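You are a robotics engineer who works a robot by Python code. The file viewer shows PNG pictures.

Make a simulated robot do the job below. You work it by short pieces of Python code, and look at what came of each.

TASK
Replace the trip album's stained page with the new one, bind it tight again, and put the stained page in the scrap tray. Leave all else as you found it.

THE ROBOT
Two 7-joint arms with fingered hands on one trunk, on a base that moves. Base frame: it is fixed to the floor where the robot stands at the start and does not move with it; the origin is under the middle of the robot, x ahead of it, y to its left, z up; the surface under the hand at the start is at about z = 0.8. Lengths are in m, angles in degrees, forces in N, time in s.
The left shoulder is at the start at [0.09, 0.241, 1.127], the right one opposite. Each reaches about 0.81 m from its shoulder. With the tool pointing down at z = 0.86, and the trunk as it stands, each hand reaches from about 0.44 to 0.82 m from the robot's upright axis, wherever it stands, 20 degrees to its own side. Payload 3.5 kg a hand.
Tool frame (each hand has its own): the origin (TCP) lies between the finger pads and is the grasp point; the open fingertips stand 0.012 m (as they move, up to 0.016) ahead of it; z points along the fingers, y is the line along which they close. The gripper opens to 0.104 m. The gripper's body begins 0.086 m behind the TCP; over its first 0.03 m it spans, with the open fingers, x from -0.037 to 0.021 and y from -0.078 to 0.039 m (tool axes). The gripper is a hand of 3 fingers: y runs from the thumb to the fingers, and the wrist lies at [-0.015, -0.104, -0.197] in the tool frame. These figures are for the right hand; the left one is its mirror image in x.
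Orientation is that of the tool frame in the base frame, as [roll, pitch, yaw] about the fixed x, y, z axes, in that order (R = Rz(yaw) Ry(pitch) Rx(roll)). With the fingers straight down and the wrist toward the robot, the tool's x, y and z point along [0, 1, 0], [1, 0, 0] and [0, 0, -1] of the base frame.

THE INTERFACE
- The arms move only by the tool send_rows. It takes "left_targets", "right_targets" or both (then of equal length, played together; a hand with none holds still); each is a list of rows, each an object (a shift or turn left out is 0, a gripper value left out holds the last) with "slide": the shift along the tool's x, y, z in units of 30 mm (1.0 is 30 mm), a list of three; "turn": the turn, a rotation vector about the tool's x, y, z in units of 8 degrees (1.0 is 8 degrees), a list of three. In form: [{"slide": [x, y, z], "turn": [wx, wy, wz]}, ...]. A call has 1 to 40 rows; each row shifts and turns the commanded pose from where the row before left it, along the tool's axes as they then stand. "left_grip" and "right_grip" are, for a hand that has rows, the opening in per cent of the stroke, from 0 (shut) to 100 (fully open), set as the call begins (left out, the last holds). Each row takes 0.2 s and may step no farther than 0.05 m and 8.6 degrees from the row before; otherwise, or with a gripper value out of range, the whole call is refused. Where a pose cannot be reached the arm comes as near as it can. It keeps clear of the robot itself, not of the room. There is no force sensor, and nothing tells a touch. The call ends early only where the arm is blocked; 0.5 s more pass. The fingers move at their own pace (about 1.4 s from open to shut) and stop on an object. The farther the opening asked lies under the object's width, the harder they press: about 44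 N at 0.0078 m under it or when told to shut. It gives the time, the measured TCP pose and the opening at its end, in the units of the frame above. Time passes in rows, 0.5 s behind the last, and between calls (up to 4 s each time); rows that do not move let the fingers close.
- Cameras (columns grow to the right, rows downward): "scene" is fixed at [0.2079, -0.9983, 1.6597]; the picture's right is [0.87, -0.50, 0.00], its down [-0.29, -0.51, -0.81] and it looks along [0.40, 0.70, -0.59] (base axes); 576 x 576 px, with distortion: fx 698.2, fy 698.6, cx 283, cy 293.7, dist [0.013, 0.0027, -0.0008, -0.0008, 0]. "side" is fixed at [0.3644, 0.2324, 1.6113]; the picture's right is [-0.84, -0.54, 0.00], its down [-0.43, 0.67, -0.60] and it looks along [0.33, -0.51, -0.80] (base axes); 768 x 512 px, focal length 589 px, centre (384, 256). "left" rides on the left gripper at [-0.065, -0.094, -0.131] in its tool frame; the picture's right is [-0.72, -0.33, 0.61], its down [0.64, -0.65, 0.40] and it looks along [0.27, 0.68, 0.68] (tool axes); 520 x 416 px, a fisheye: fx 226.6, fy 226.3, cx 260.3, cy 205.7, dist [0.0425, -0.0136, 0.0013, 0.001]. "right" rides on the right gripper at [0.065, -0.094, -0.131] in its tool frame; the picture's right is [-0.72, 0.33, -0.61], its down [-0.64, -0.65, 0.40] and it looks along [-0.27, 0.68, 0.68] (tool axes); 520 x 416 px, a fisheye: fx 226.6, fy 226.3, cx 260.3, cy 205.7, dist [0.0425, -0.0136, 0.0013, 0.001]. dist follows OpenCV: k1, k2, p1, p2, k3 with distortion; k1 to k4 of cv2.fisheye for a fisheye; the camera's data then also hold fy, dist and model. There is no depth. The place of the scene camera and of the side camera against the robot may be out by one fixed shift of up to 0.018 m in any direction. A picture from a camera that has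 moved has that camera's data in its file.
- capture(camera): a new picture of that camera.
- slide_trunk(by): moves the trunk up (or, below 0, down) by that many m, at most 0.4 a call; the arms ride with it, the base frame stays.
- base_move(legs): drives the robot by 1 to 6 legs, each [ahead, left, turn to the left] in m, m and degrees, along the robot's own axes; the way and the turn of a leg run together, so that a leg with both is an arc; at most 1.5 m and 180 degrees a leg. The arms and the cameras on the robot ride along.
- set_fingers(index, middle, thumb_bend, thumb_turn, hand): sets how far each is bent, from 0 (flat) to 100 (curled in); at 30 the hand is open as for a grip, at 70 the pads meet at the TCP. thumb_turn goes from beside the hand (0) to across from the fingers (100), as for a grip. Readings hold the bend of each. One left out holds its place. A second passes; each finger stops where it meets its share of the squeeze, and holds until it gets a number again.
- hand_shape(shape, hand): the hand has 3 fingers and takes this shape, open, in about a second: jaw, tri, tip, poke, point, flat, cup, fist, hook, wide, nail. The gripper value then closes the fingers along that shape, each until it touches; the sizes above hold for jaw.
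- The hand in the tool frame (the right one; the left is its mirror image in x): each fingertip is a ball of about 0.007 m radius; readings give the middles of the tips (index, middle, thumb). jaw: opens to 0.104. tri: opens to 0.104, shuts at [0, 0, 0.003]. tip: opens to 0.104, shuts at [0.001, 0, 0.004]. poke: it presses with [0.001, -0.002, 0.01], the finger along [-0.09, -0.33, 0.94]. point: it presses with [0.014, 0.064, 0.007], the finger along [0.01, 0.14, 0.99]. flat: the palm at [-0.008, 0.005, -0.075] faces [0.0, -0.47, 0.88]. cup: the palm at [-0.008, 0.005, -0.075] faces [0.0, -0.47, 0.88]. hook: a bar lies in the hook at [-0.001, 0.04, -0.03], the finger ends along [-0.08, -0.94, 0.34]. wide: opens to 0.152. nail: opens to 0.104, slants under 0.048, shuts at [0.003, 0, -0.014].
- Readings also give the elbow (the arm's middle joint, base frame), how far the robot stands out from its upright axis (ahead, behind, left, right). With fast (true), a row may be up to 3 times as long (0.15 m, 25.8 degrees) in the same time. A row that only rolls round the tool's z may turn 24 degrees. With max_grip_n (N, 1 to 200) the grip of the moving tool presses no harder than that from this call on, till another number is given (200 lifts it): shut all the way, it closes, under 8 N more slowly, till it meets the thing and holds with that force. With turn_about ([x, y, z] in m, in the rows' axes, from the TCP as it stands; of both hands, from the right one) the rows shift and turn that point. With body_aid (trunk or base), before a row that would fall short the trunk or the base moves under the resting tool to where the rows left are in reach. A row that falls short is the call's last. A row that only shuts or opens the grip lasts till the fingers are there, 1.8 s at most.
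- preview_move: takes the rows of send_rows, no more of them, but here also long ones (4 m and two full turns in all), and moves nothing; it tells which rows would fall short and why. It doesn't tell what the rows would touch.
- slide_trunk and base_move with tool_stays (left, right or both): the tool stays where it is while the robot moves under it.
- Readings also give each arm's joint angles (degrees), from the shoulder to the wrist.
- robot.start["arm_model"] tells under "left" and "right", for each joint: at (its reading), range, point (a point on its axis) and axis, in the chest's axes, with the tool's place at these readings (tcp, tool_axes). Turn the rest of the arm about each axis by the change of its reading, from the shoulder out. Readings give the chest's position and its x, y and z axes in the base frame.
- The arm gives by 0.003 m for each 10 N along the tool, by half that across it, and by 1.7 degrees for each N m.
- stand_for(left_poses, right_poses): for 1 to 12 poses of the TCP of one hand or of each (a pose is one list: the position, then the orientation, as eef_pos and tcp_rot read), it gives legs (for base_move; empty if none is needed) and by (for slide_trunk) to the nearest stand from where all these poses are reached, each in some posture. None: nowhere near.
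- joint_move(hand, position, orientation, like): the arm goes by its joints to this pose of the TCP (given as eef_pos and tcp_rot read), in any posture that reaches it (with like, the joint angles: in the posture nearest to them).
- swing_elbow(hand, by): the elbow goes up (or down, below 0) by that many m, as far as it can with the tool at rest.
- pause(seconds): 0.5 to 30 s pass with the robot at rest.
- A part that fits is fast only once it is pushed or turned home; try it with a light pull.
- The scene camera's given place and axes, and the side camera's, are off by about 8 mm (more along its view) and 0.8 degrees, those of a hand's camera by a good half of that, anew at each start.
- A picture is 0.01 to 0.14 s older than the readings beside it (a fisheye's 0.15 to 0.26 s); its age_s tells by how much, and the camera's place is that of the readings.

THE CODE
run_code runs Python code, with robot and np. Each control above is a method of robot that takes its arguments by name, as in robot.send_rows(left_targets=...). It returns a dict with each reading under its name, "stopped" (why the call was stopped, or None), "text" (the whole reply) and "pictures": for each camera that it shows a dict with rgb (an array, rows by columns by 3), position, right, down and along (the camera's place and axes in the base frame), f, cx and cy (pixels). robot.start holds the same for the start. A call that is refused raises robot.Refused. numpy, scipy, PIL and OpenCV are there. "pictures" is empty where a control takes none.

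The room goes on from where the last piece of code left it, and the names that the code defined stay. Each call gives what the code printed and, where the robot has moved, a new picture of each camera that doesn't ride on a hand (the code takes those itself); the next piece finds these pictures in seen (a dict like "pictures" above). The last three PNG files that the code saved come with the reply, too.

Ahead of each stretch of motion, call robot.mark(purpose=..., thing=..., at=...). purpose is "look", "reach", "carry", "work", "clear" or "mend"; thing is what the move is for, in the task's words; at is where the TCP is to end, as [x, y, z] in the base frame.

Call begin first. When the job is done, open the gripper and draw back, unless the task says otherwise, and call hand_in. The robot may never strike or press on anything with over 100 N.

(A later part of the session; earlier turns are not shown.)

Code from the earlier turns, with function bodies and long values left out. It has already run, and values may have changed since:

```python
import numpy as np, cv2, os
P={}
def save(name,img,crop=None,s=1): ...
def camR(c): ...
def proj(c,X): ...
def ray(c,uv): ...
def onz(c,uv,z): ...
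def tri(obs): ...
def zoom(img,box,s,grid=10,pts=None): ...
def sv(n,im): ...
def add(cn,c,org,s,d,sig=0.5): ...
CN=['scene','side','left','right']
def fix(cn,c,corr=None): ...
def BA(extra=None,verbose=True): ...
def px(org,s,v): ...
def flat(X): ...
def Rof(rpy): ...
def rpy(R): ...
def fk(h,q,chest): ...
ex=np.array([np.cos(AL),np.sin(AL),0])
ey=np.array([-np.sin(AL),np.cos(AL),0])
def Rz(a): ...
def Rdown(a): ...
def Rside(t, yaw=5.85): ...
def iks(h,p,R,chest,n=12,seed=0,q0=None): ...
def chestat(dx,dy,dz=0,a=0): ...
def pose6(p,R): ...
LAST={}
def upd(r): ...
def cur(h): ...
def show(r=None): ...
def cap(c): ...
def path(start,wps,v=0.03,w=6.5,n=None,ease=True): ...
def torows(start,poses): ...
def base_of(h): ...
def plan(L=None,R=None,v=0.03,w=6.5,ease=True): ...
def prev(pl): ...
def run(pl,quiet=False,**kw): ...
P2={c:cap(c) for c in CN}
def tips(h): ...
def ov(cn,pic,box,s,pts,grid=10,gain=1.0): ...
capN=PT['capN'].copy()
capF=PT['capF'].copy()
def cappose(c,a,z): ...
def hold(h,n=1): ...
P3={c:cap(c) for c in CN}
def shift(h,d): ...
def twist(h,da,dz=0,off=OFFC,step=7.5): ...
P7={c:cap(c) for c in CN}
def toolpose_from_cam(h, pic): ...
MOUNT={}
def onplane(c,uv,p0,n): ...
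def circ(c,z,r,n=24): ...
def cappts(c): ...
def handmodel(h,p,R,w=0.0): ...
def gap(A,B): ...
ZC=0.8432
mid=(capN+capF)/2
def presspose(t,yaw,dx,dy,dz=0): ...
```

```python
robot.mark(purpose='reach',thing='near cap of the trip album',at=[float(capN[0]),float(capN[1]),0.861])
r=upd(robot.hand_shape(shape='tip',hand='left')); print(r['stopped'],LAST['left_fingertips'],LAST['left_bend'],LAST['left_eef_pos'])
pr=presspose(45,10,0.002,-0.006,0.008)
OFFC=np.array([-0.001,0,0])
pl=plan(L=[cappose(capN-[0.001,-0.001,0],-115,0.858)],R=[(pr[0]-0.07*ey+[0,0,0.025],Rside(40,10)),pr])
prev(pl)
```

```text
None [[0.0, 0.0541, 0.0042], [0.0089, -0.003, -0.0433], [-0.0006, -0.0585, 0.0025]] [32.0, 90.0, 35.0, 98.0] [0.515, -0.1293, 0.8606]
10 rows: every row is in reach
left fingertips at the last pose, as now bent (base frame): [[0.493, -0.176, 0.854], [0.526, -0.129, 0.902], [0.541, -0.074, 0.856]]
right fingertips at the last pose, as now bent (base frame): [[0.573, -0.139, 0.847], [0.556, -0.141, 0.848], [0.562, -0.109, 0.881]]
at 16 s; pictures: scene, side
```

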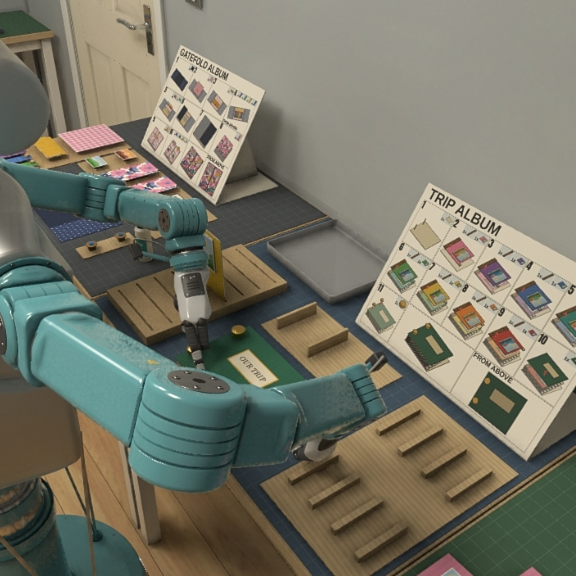

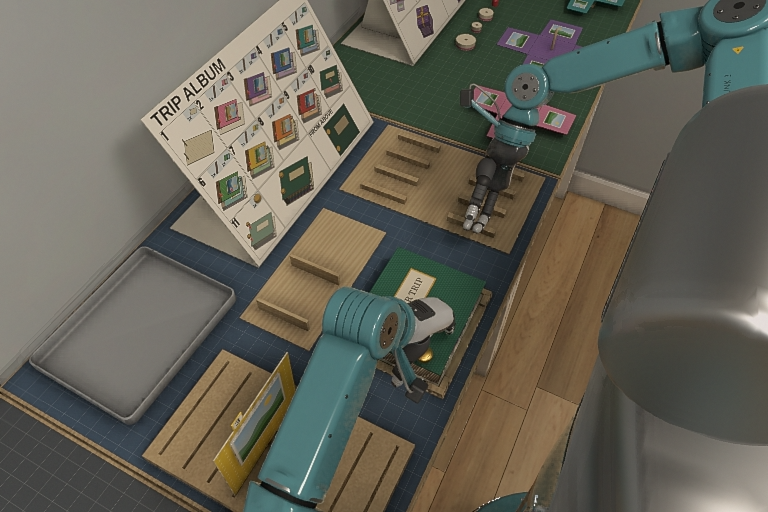

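```python
OFFC=np.zeros(3)
pl=plan(L=[cappose(capN-[0.0005,-0.001,0],-115,0.8565)],R=[(pr[0]-0.07*ey+[0,0,0.028],Rside(40,10)),pr])
robot.mark(purpose='reach',thing='album spine, to hold it down',at=pr[0].tolist())
run(pl,left_grip=40,right_grip=0,max_grip_n=22)
print(LAST['left_fingertips'],LAST['right_fingertips']); print(tips('left'),tips('right'))
P8={c:cap(c) for c in CN}
sv('l.png',ov('left',P8['left'],(130,130,400,416),5,cappts(capN)[::3]+list(tips('right'))))
sv('r.png',ov('right',P8['right'],(130,130,400,416),5,cappts(capN)[::3]+list(tips('left'))))
```

```text
left pos [ 0.516 -0.127  0.857] err mm [0.2 0.1 0.5] deg [0.1 0.3 0.1] w 0.0393 bend [54.0, 93.0, 55.0, 100.0] q [ 74   8 -73  97  87 -76 -39]
right pos [ 0.5648 -0.1262  0.8655] err mm [-1.2  0.5 -0.5] deg [ 0.1  0.  -0.3] w 0.0 bend [71.0, 71.0, 71.0, 100.0] q [-51 146  47 125  99 -48 165]
[[0.0005, 0.0273, 0.0037], [0.0086, -0.0043, -0.048], [0.0002, -0.0292, 0.0036]] [[0.006, 0.0022, 0.0038], [-0.0103, 0.0029, 0.0026], [-0.0006, -0.0023, 0.0019]]
[[ 0.5049 -0.152   0.8533]
 [ 0.5258 -0.1268  0.905 ]
 [ 0.5285 -0.1006  0.8534]] [[ 0.5705 -0.1241  0.8613]
 [ 0.5547 -0.1281  0.8616]
 [ 0.5637 -0.1234  0.8658]]
at 18 s; pictures: scene, side, l.png, r.png
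```

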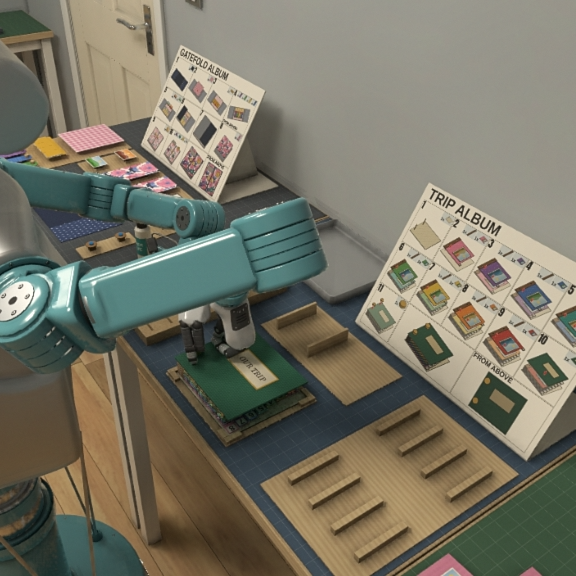

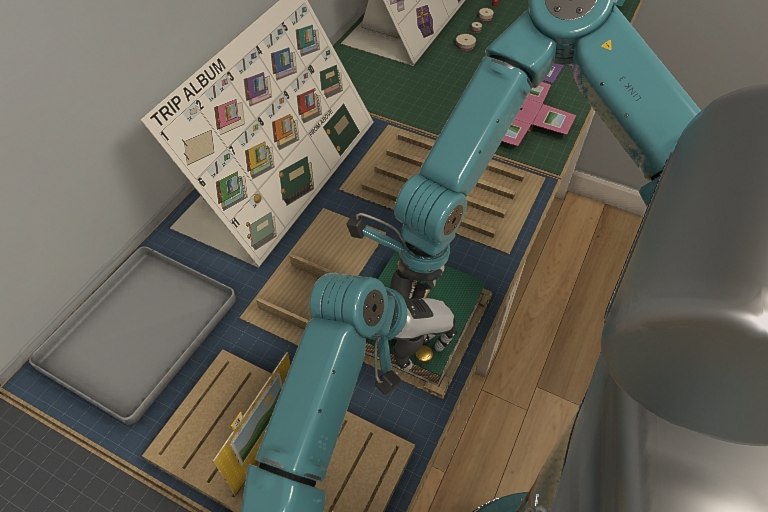

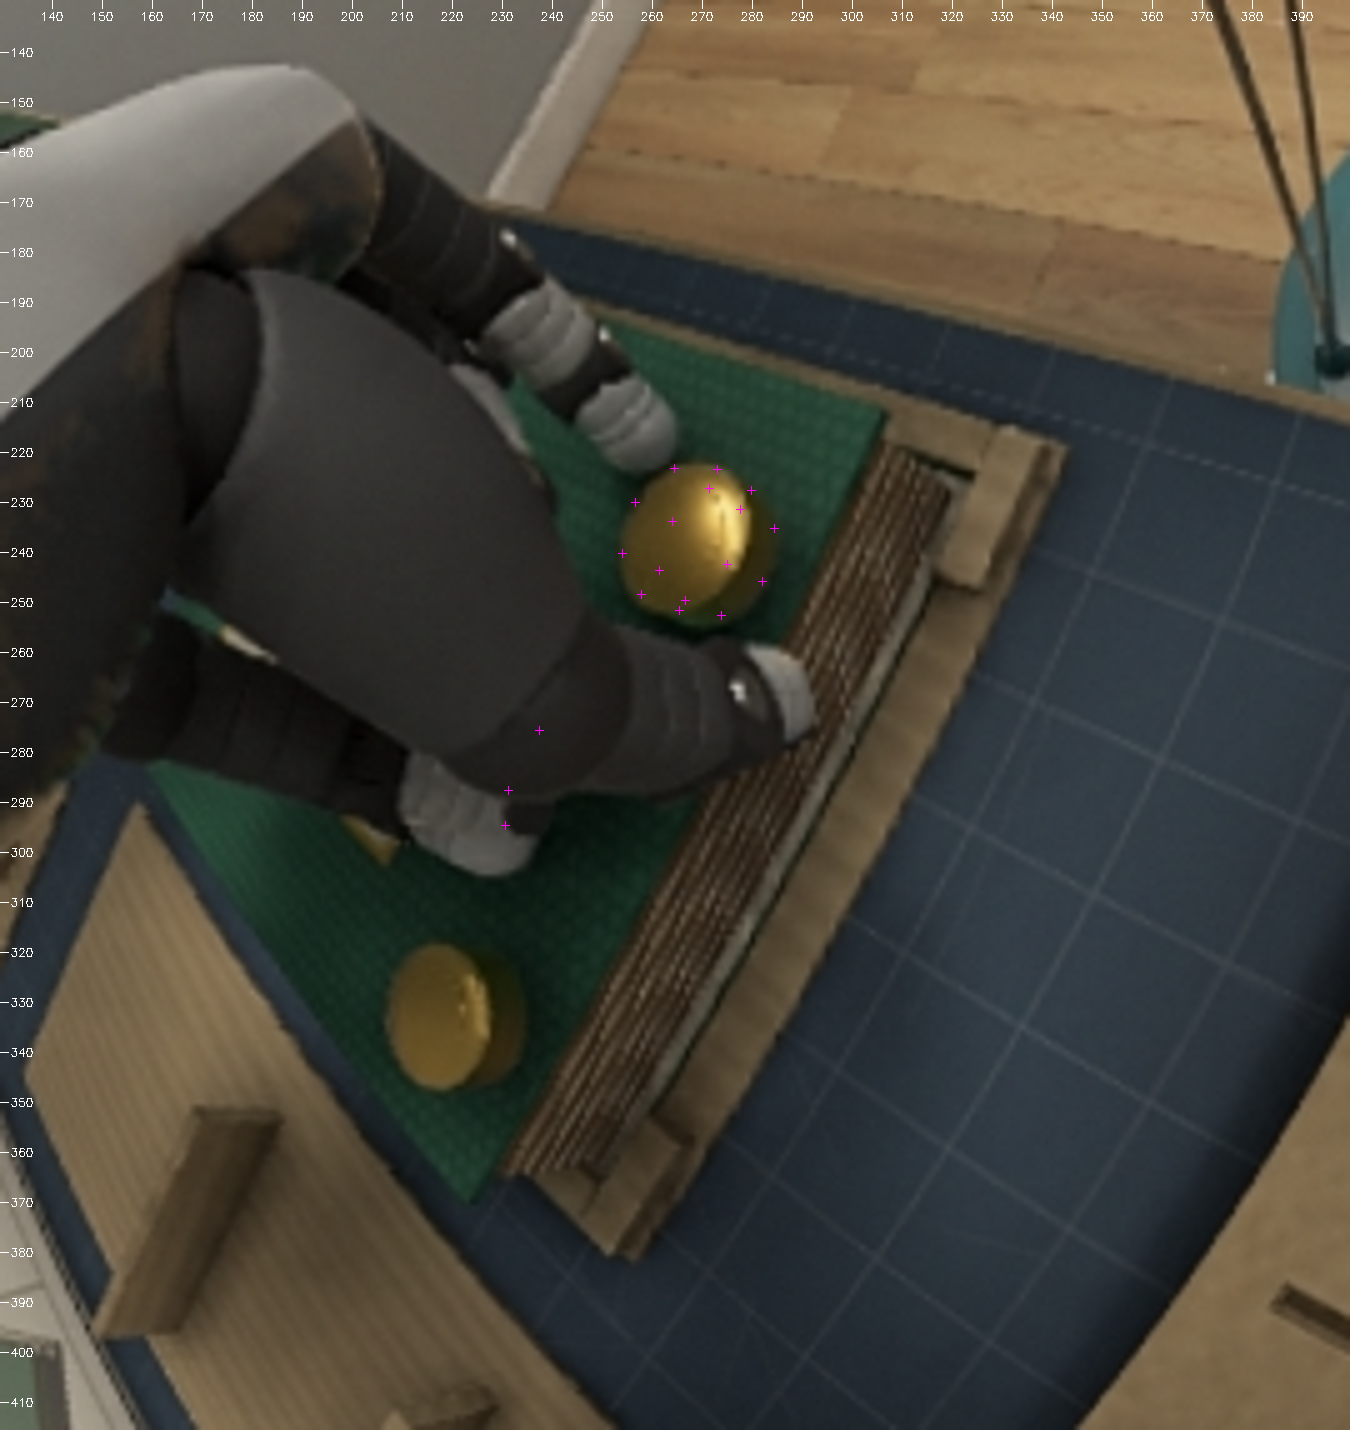

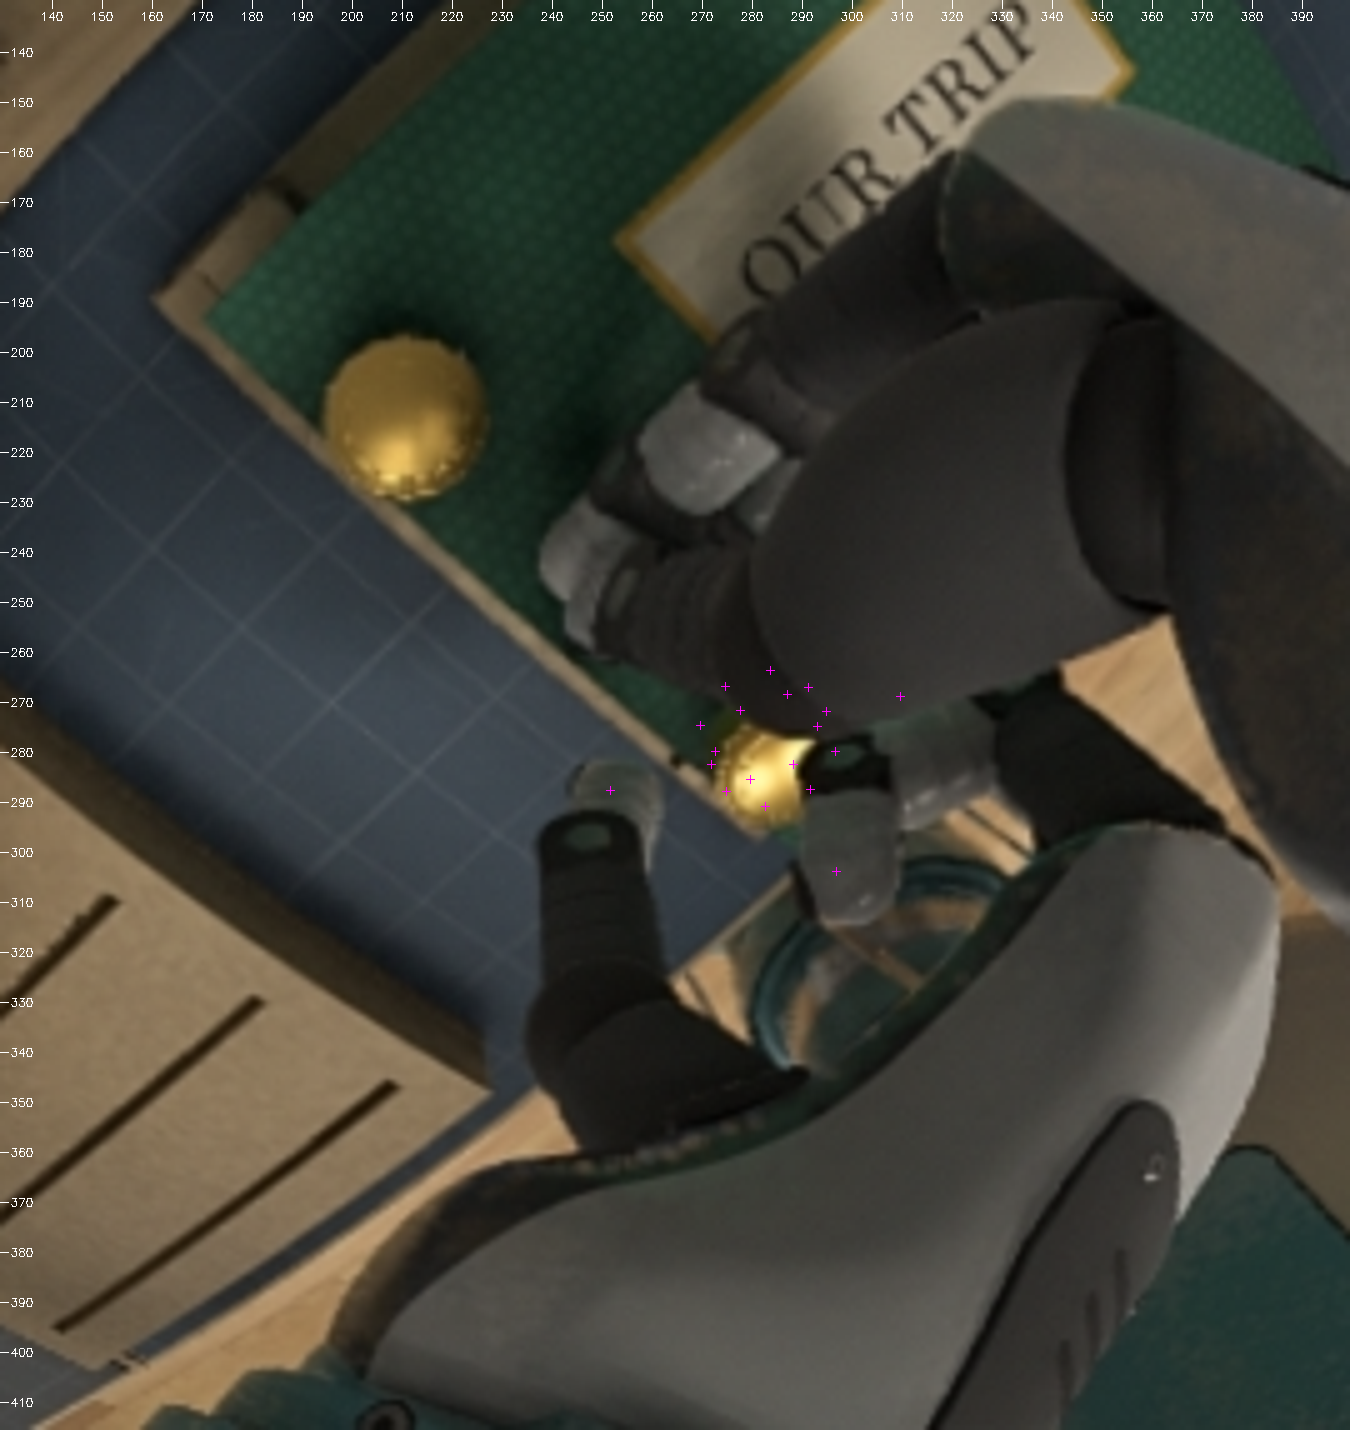

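```python
robot.mark(purpose='work',thing='album spine, to hold it down',at=shift('right',[0,0,-0.015])[0].tolist())
run(plan(R=[shift('right',[0,0,-0.015])],v=0.005))
print(LAST['right_fingertips'],LAST['right_bend'],tips('right'))
robot.mark(purpose='reach',thing='near cap of the trip album',at=base_of('left')[0].tolist())
run(hold('left'),left_grip=0,max_grip_n=22)
print(LAST['left_fingertips'])
P9={c:cap(c) for c in CN}
sv('l.png',ov('left',P9['left'],(180,170,360,390),5,[]))
sv('r.png',ov('right',P9['right'],(150,150,360,350),5,[]))
```

```text
right pos [ 0.5658 -0.1279  0.8548] err mm [-0.2 -1.2  3.8] deg [-0.2 -0.  -0.1] w 0.0 bend [71.0, 73.0, 70.0, 100.0] q [-53 146  47 124  96 -48 165]
[[0.006, 0.0022, 0.0038], [-0.0099, -0.002, 0.0008], [0.0001, -0.0028, 0.0016]] [71.0, 73.0, 70.0, 100.0] [[ 0.5715 -0.1258  0.8506]
 [ 0.5557 -0.1276  0.8556]
 [ 0.5654 -0.1248  0.8556]]
left pos [ 0.5172 -0.1271  0.857 ] err mm [1.4 0.  0.5] deg [0.1 0.2 0.2] w 0.0162 bend [63.0, 96.0, 63.0, 100.0] q [ 74   8 -73  97  87 -76 -39]
[[-0.001, 0.0144, 0.0039], [0.0087, -0.0027, -0.0518], [-0.0015, -0.0168, 0.0021]]
at 21 s; pictures: scene, side, l.png, r.png
```

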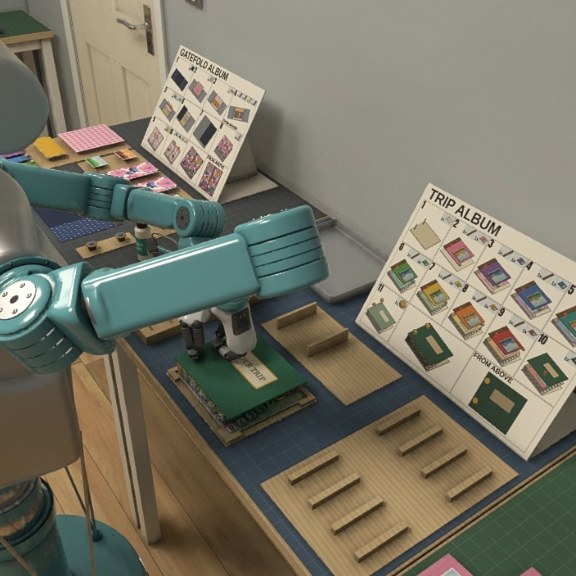

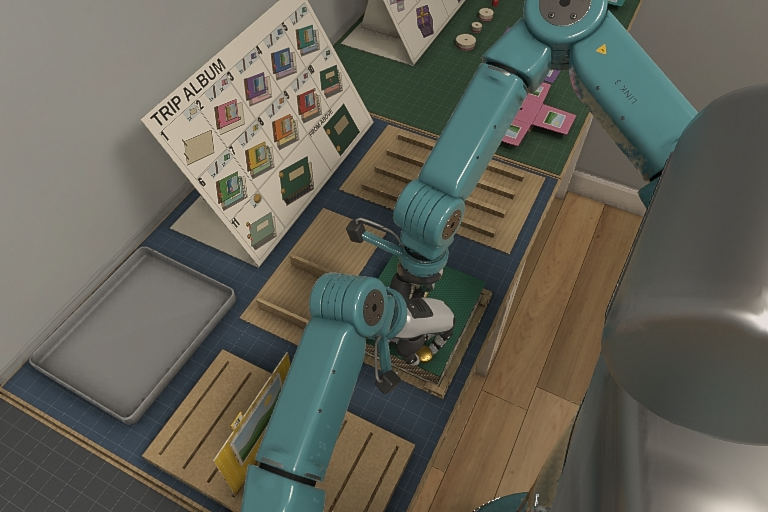

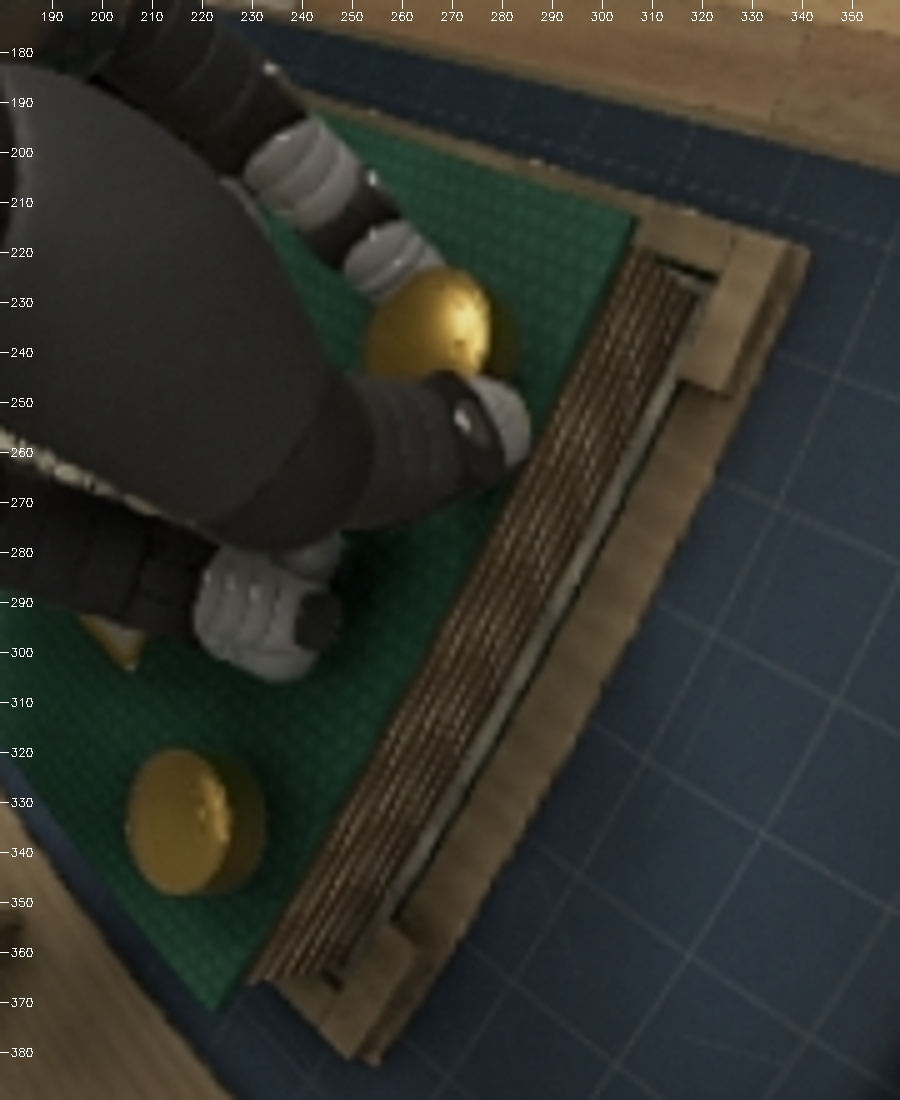

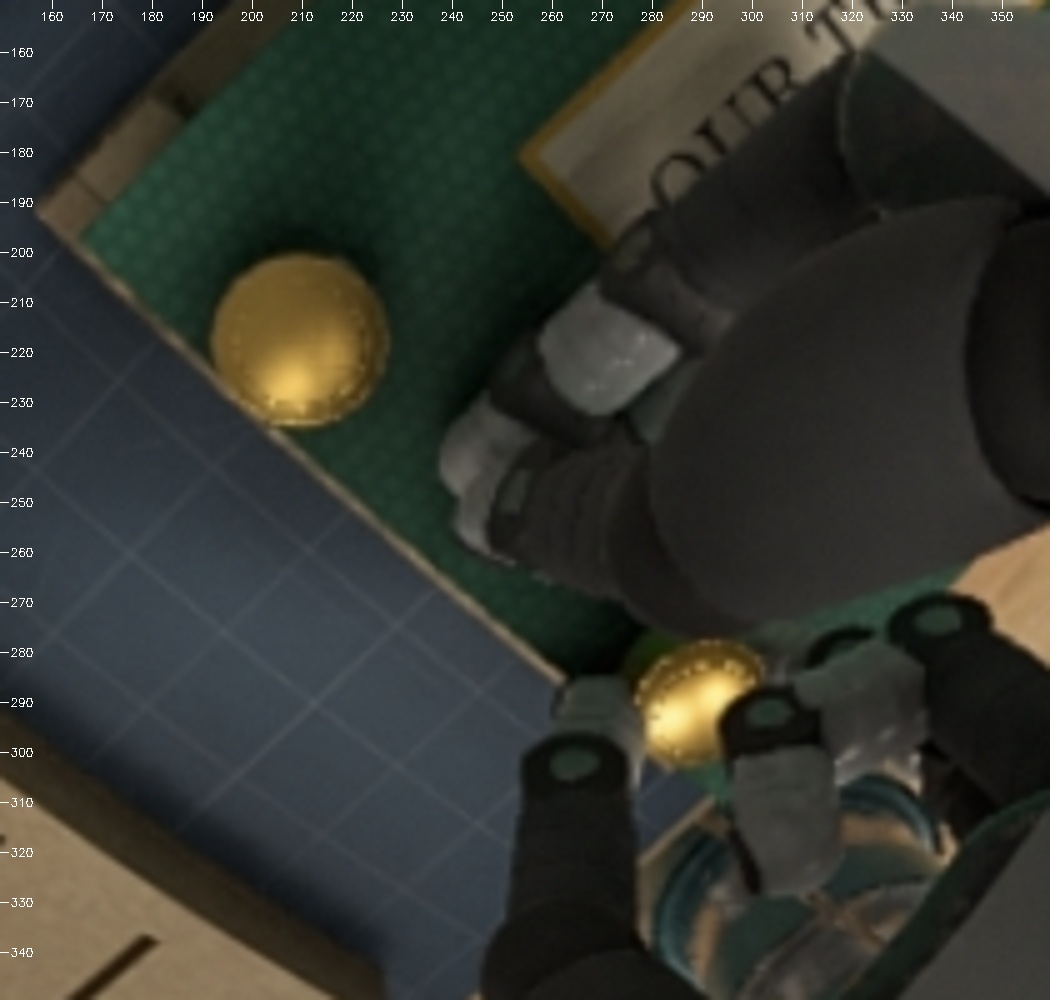

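```python
robot.mark(purpose='work',thing='near cap of the trip album',at=shift('left',[0,0,0.007])[0].tolist())
run(plan(L=[shift('left',[0,0,0.007])],v=0.0018,ease=False))
print(LAST['left_fingertips'],LAST['right_eef_pos'],LAST['right_fingertips'])
P10={c:cap(c) for c in CN}
sv('l.png',np.hstack([ov('left',p['left'],(190,170,350,390),5,[]) for p in (P9,P10)]))
sv('r.png',np.hstack([ov('right',p['right'],(170,170,340,340),5,[]) for p in (P9,P10)]))
```

```text
left pos [ 0.5151 -0.127   0.8597] err mm [-0.7  0.1 -3.8] deg [0.2 0.1 0.2] w 0.0158 bend [63.0, 100.0, 63.0, 100.0] q [ 74   8 -73  97  87 -76 -39]
[[-0.001, 0.0144, 0.0039], [0.0092, -0.002, -0.0589], [-0.0015, -0.0168, 0.0021]] [0.5658, -0.1274, 0.8548] [[0.006, 0.0022, 0.0038], [-0.0099, -0.002, 0.0008], [-0.0004, -0.0041, 0.0022]]
at 23 s; pictures: scene, side, l.png, r.png
```

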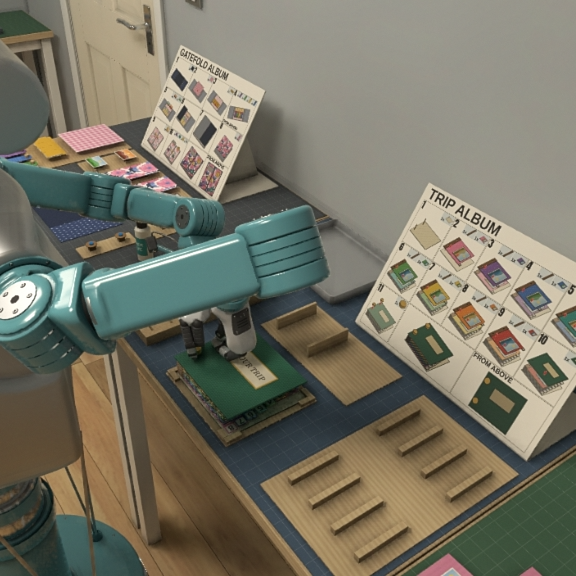

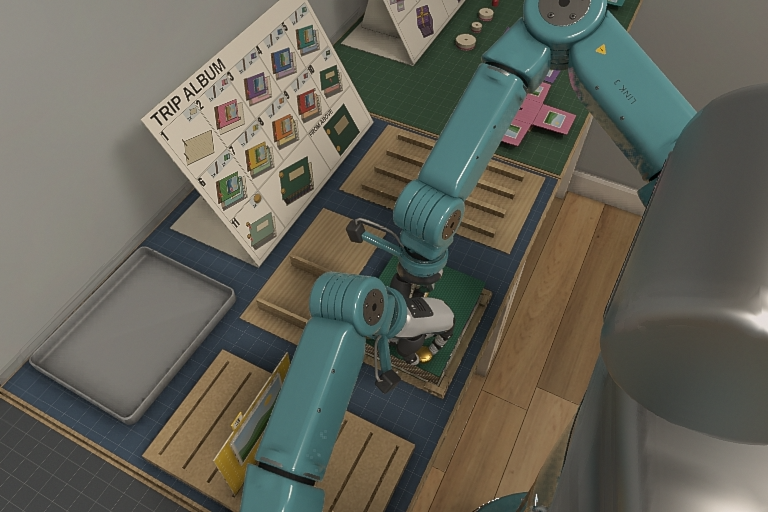

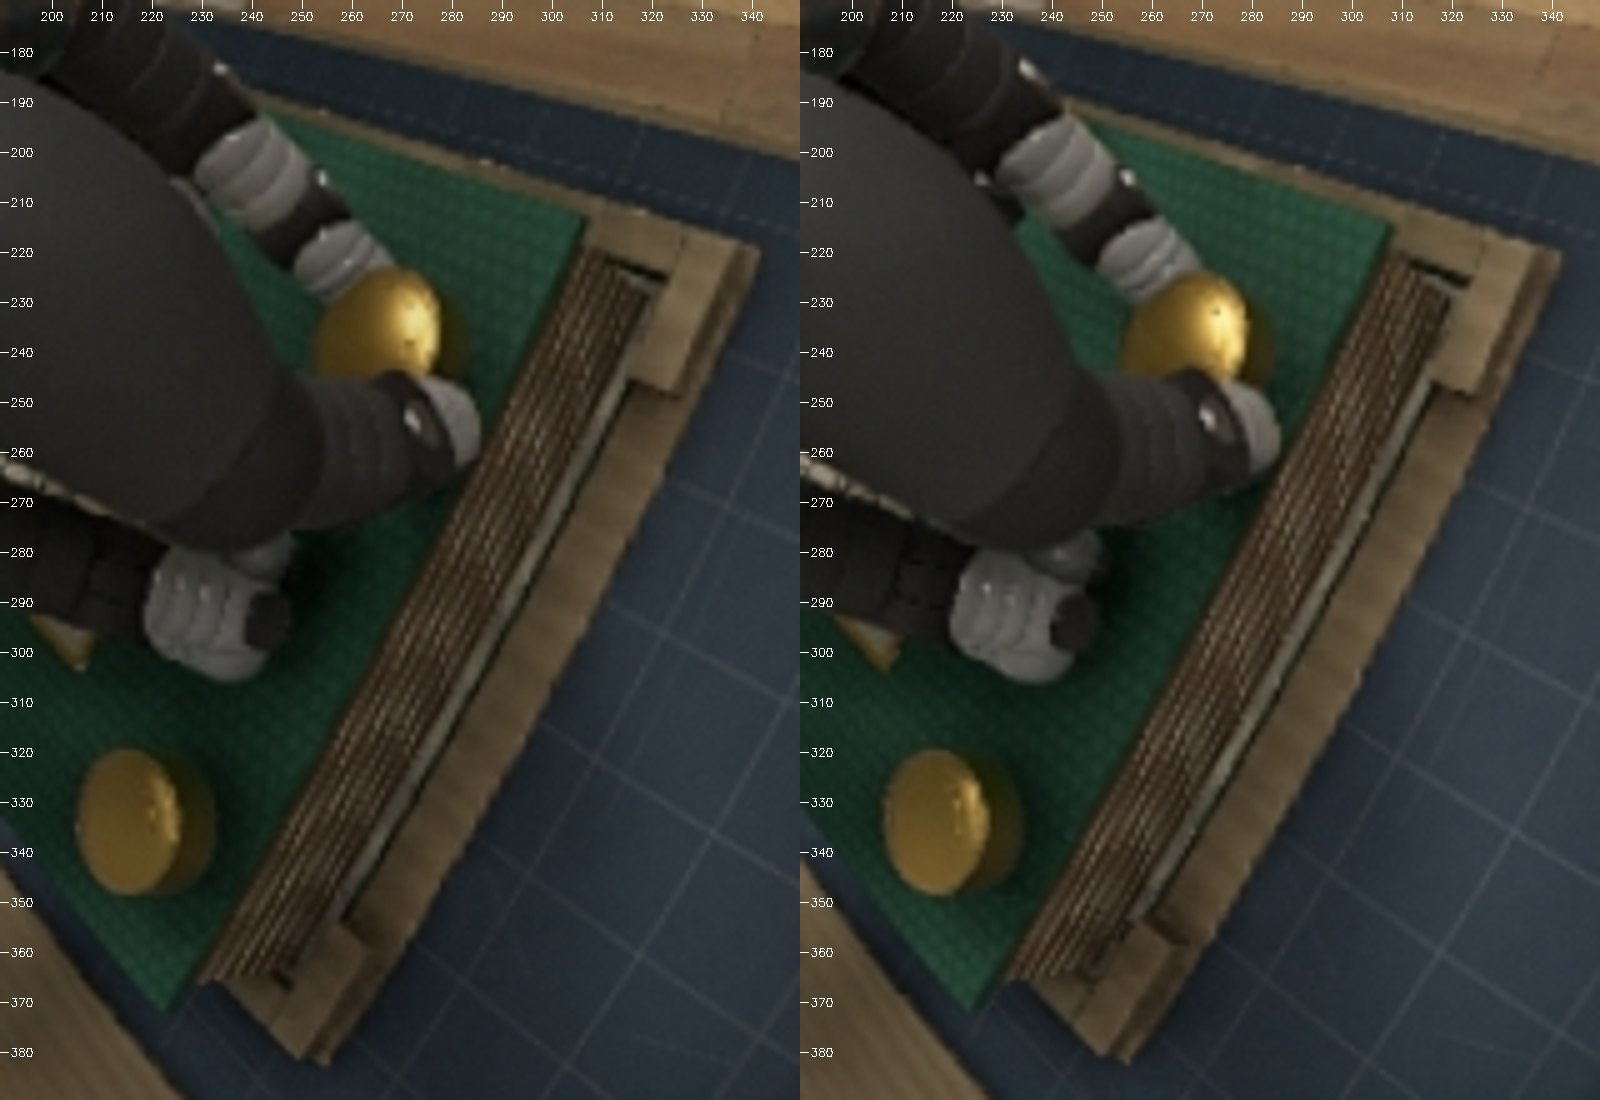

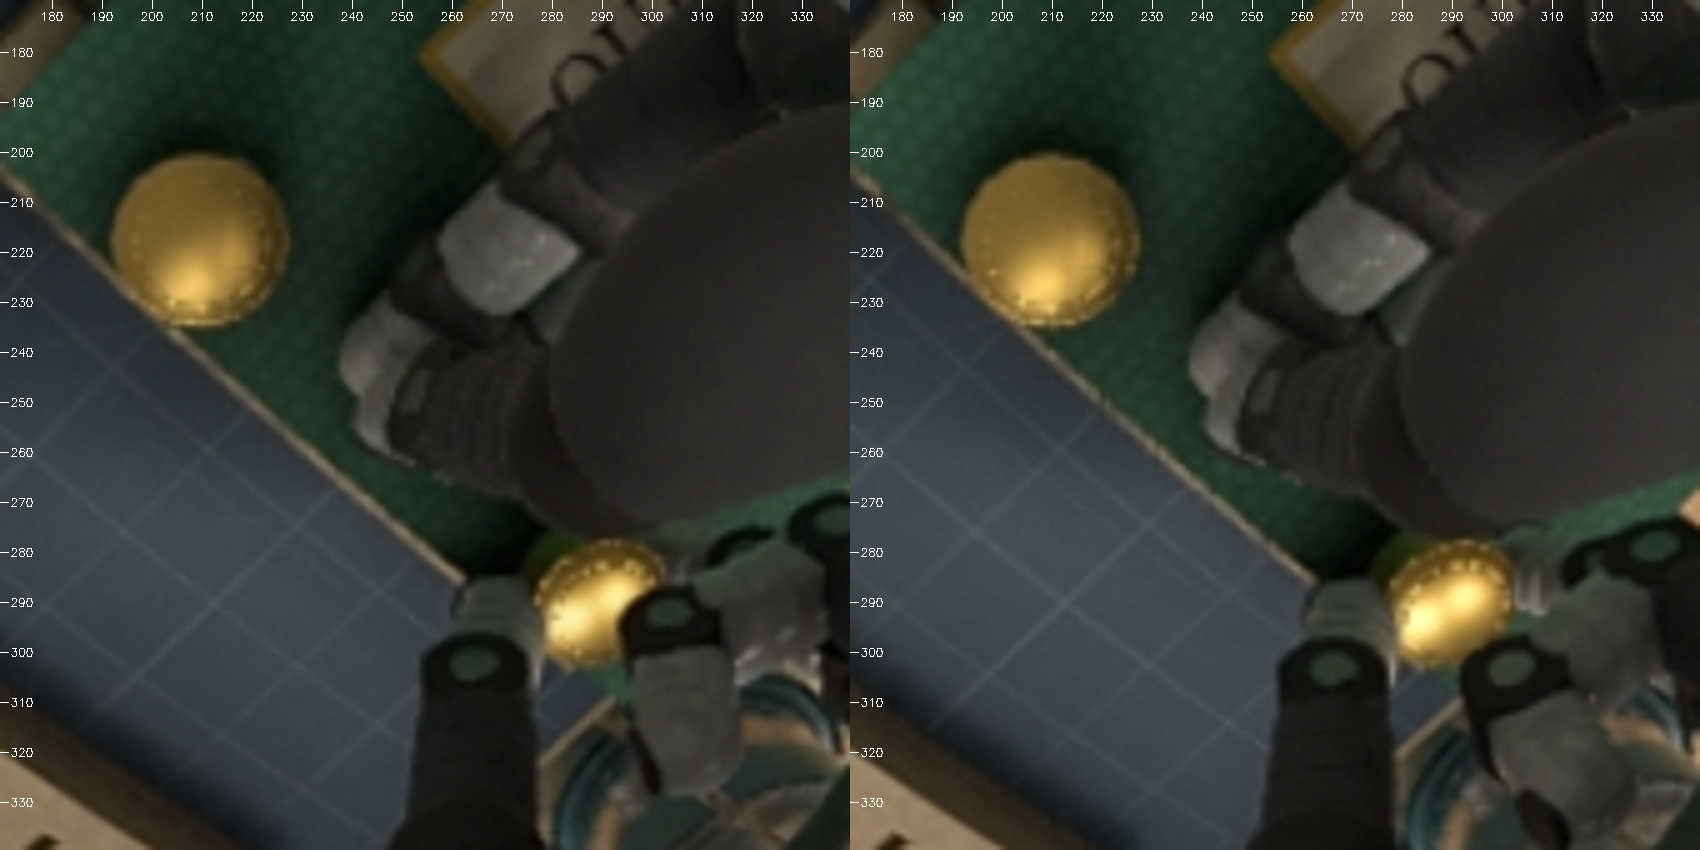

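```python
B=handmodel('right',*cur('right'))
print([(a,round(float(gap(handmodel('left',*cappose(capN,a,0.857),0.02),B)),3)) for a in range(-160,-40,10)])
prev(twist('left',50,off=OFFC)); prev(twist('left',-45,off=OFFC))
sv('r.png',np.hstack([ov('right',p['right'],(270,272,310,308),20,[],0) for p in (P9,P10)]))
sv('l.png',np.hstack([ov('right',p['right'],(188,196,232,238),18,[],0) for p in (P9,P10)]))
```

```text
[(-160, -0.022), (-150, -0.008), (-140, 0.007), (-130, 0.016), (-120, 0.016), (-110, 0.014), (-100, 0.01), (-90, 0.007), (-80, 0.005), (-70, 0.002), (-60, -0.002), (-50, -0.005)]
7 rows: every row is in reach
left fingertips at the last pose, as now bent (base frame): [[0.521, -0.141, 0.86], [0.523, -0.121, 0.923], [0.509, -0.112, 0.861]]
6 rows: every row is in reach
left fingertips at the last pose, as now bent (base frame): [[0.501, -0.131, 0.86], [0.521, -0.135, 0.923], [0.531, -0.121, 0.861]]
at 23 s; pictures: scene, side, r.png, l.png
```

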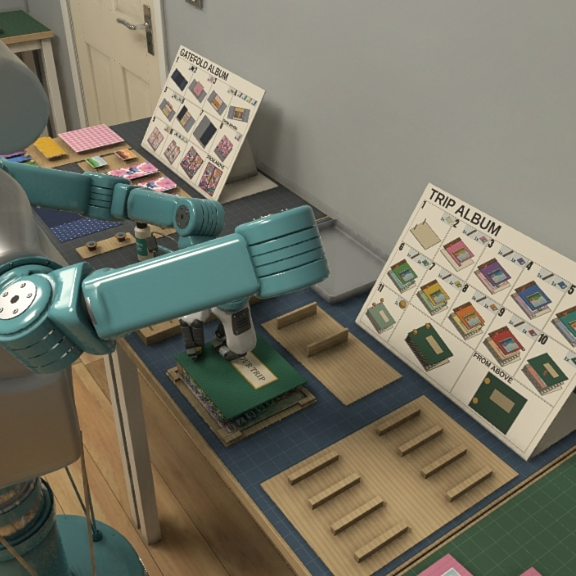

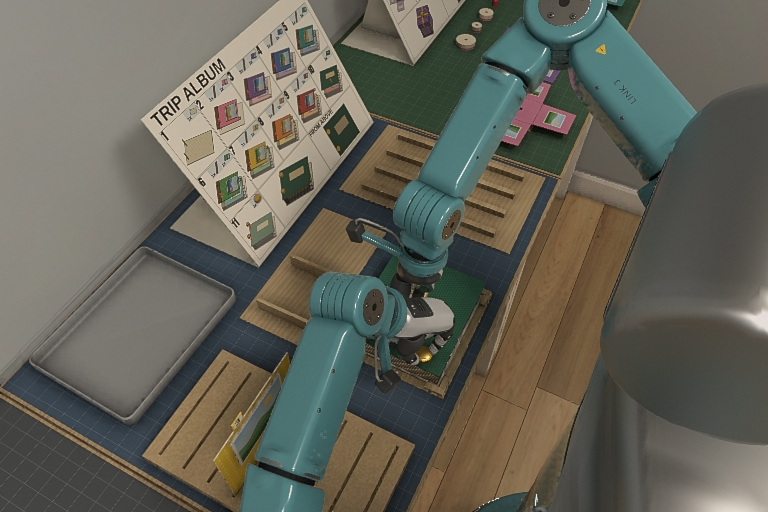

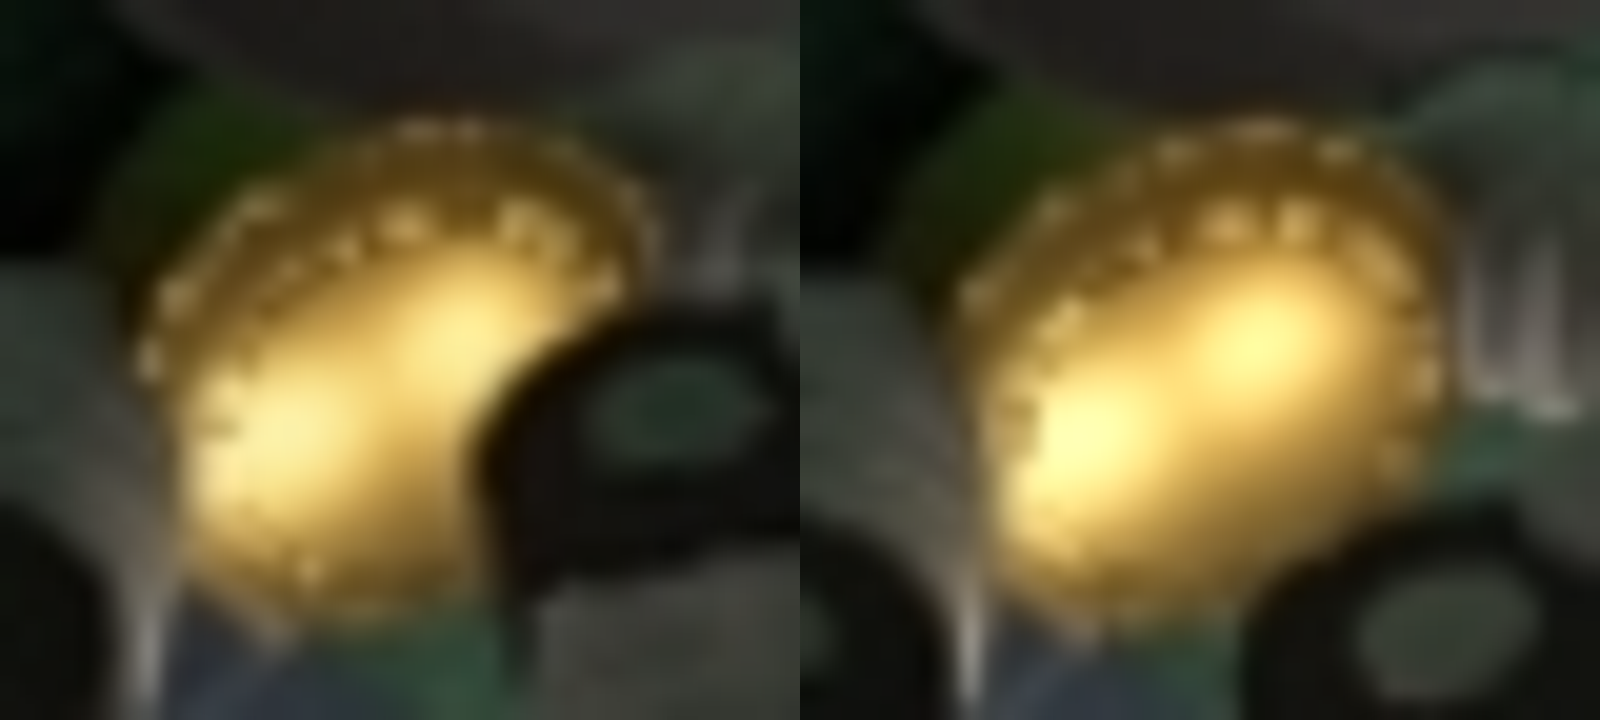

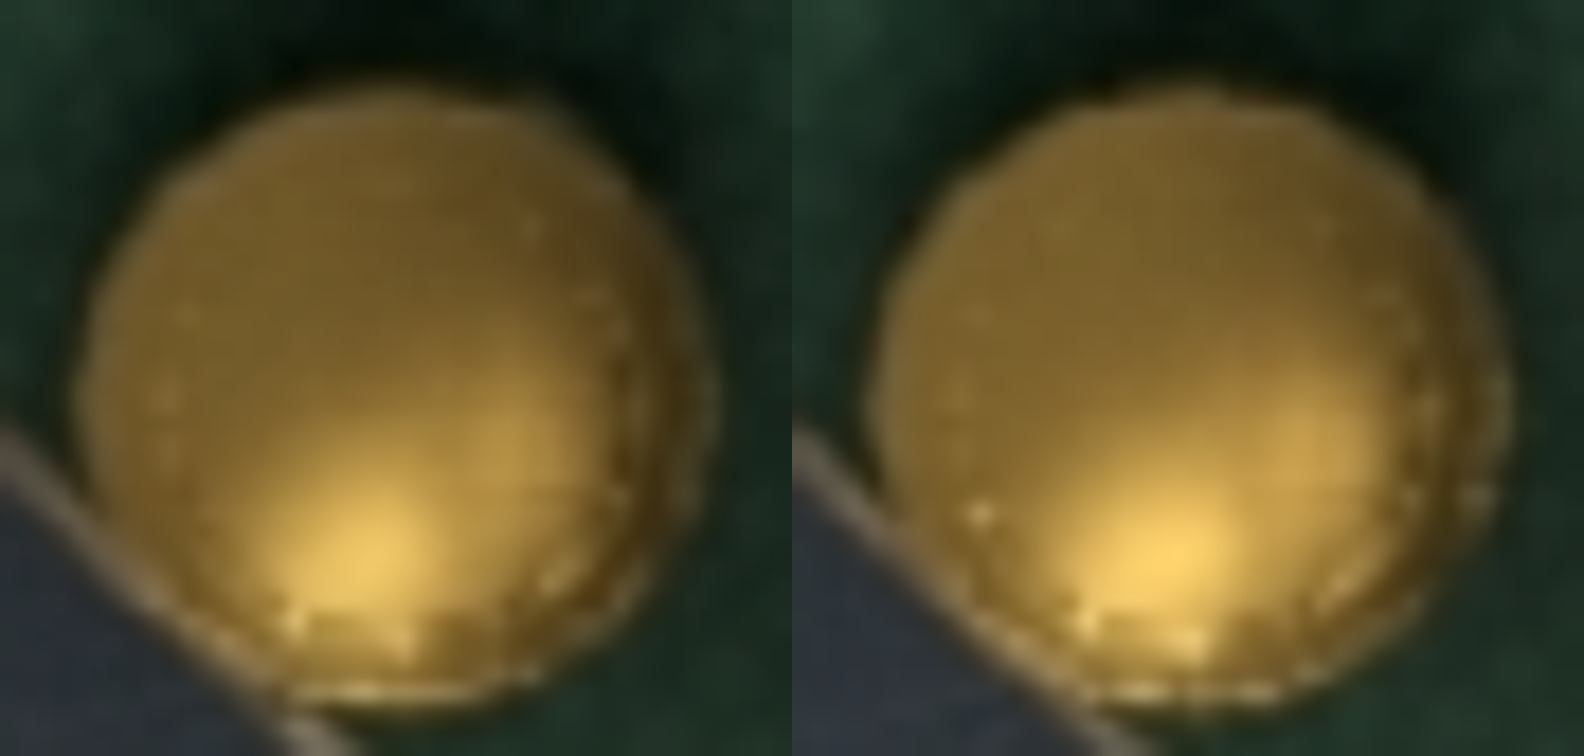

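```python
robot.mark(purpose='work',thing='near cap of the trip album',at=base_of('left')[0].tolist())
run(twist('left',28,off=np.array([-0.001,-0.0005,0]),step=5.7))
print(LAST['left_fingertips'],LAST['right_eef_pos'],LAST['right_fingertips'])
P11={c:cap(c) for c in CN}
sv('l.png',np.hstack([ov('left',p['left'],(190,170,350,390),5,[]) for p in (P10,P11)]))
sv('r.png',np.hstack([ov('right',p['right'],(245,255,335,340),9,[]) for p in (P10,P11)]))
```

```text
left pos [ 0.5161 -0.1265  0.8611] err mm [-0.   0.2 -2.4] deg [-0.2  0.5  0.1] w 0.0152 bend [63.0, 100.0, 63.0, 100.0] q [ 71  12 -73 110  67 -71  -3]
[[-0.001, 0.0144, 0.0039], [0.0092, -0.002, -0.0589], [-0.0001, -0.0169, 0.0025]] [0.566, -0.1274, 0.8551] [[0.006, 0.0022, 0.0038], [-0.0099, -0.002, 0.0008], [-0.0004, -0.0041, 0.0022]]
at 24 s; pictures: scene, side, l.png, r.png
```

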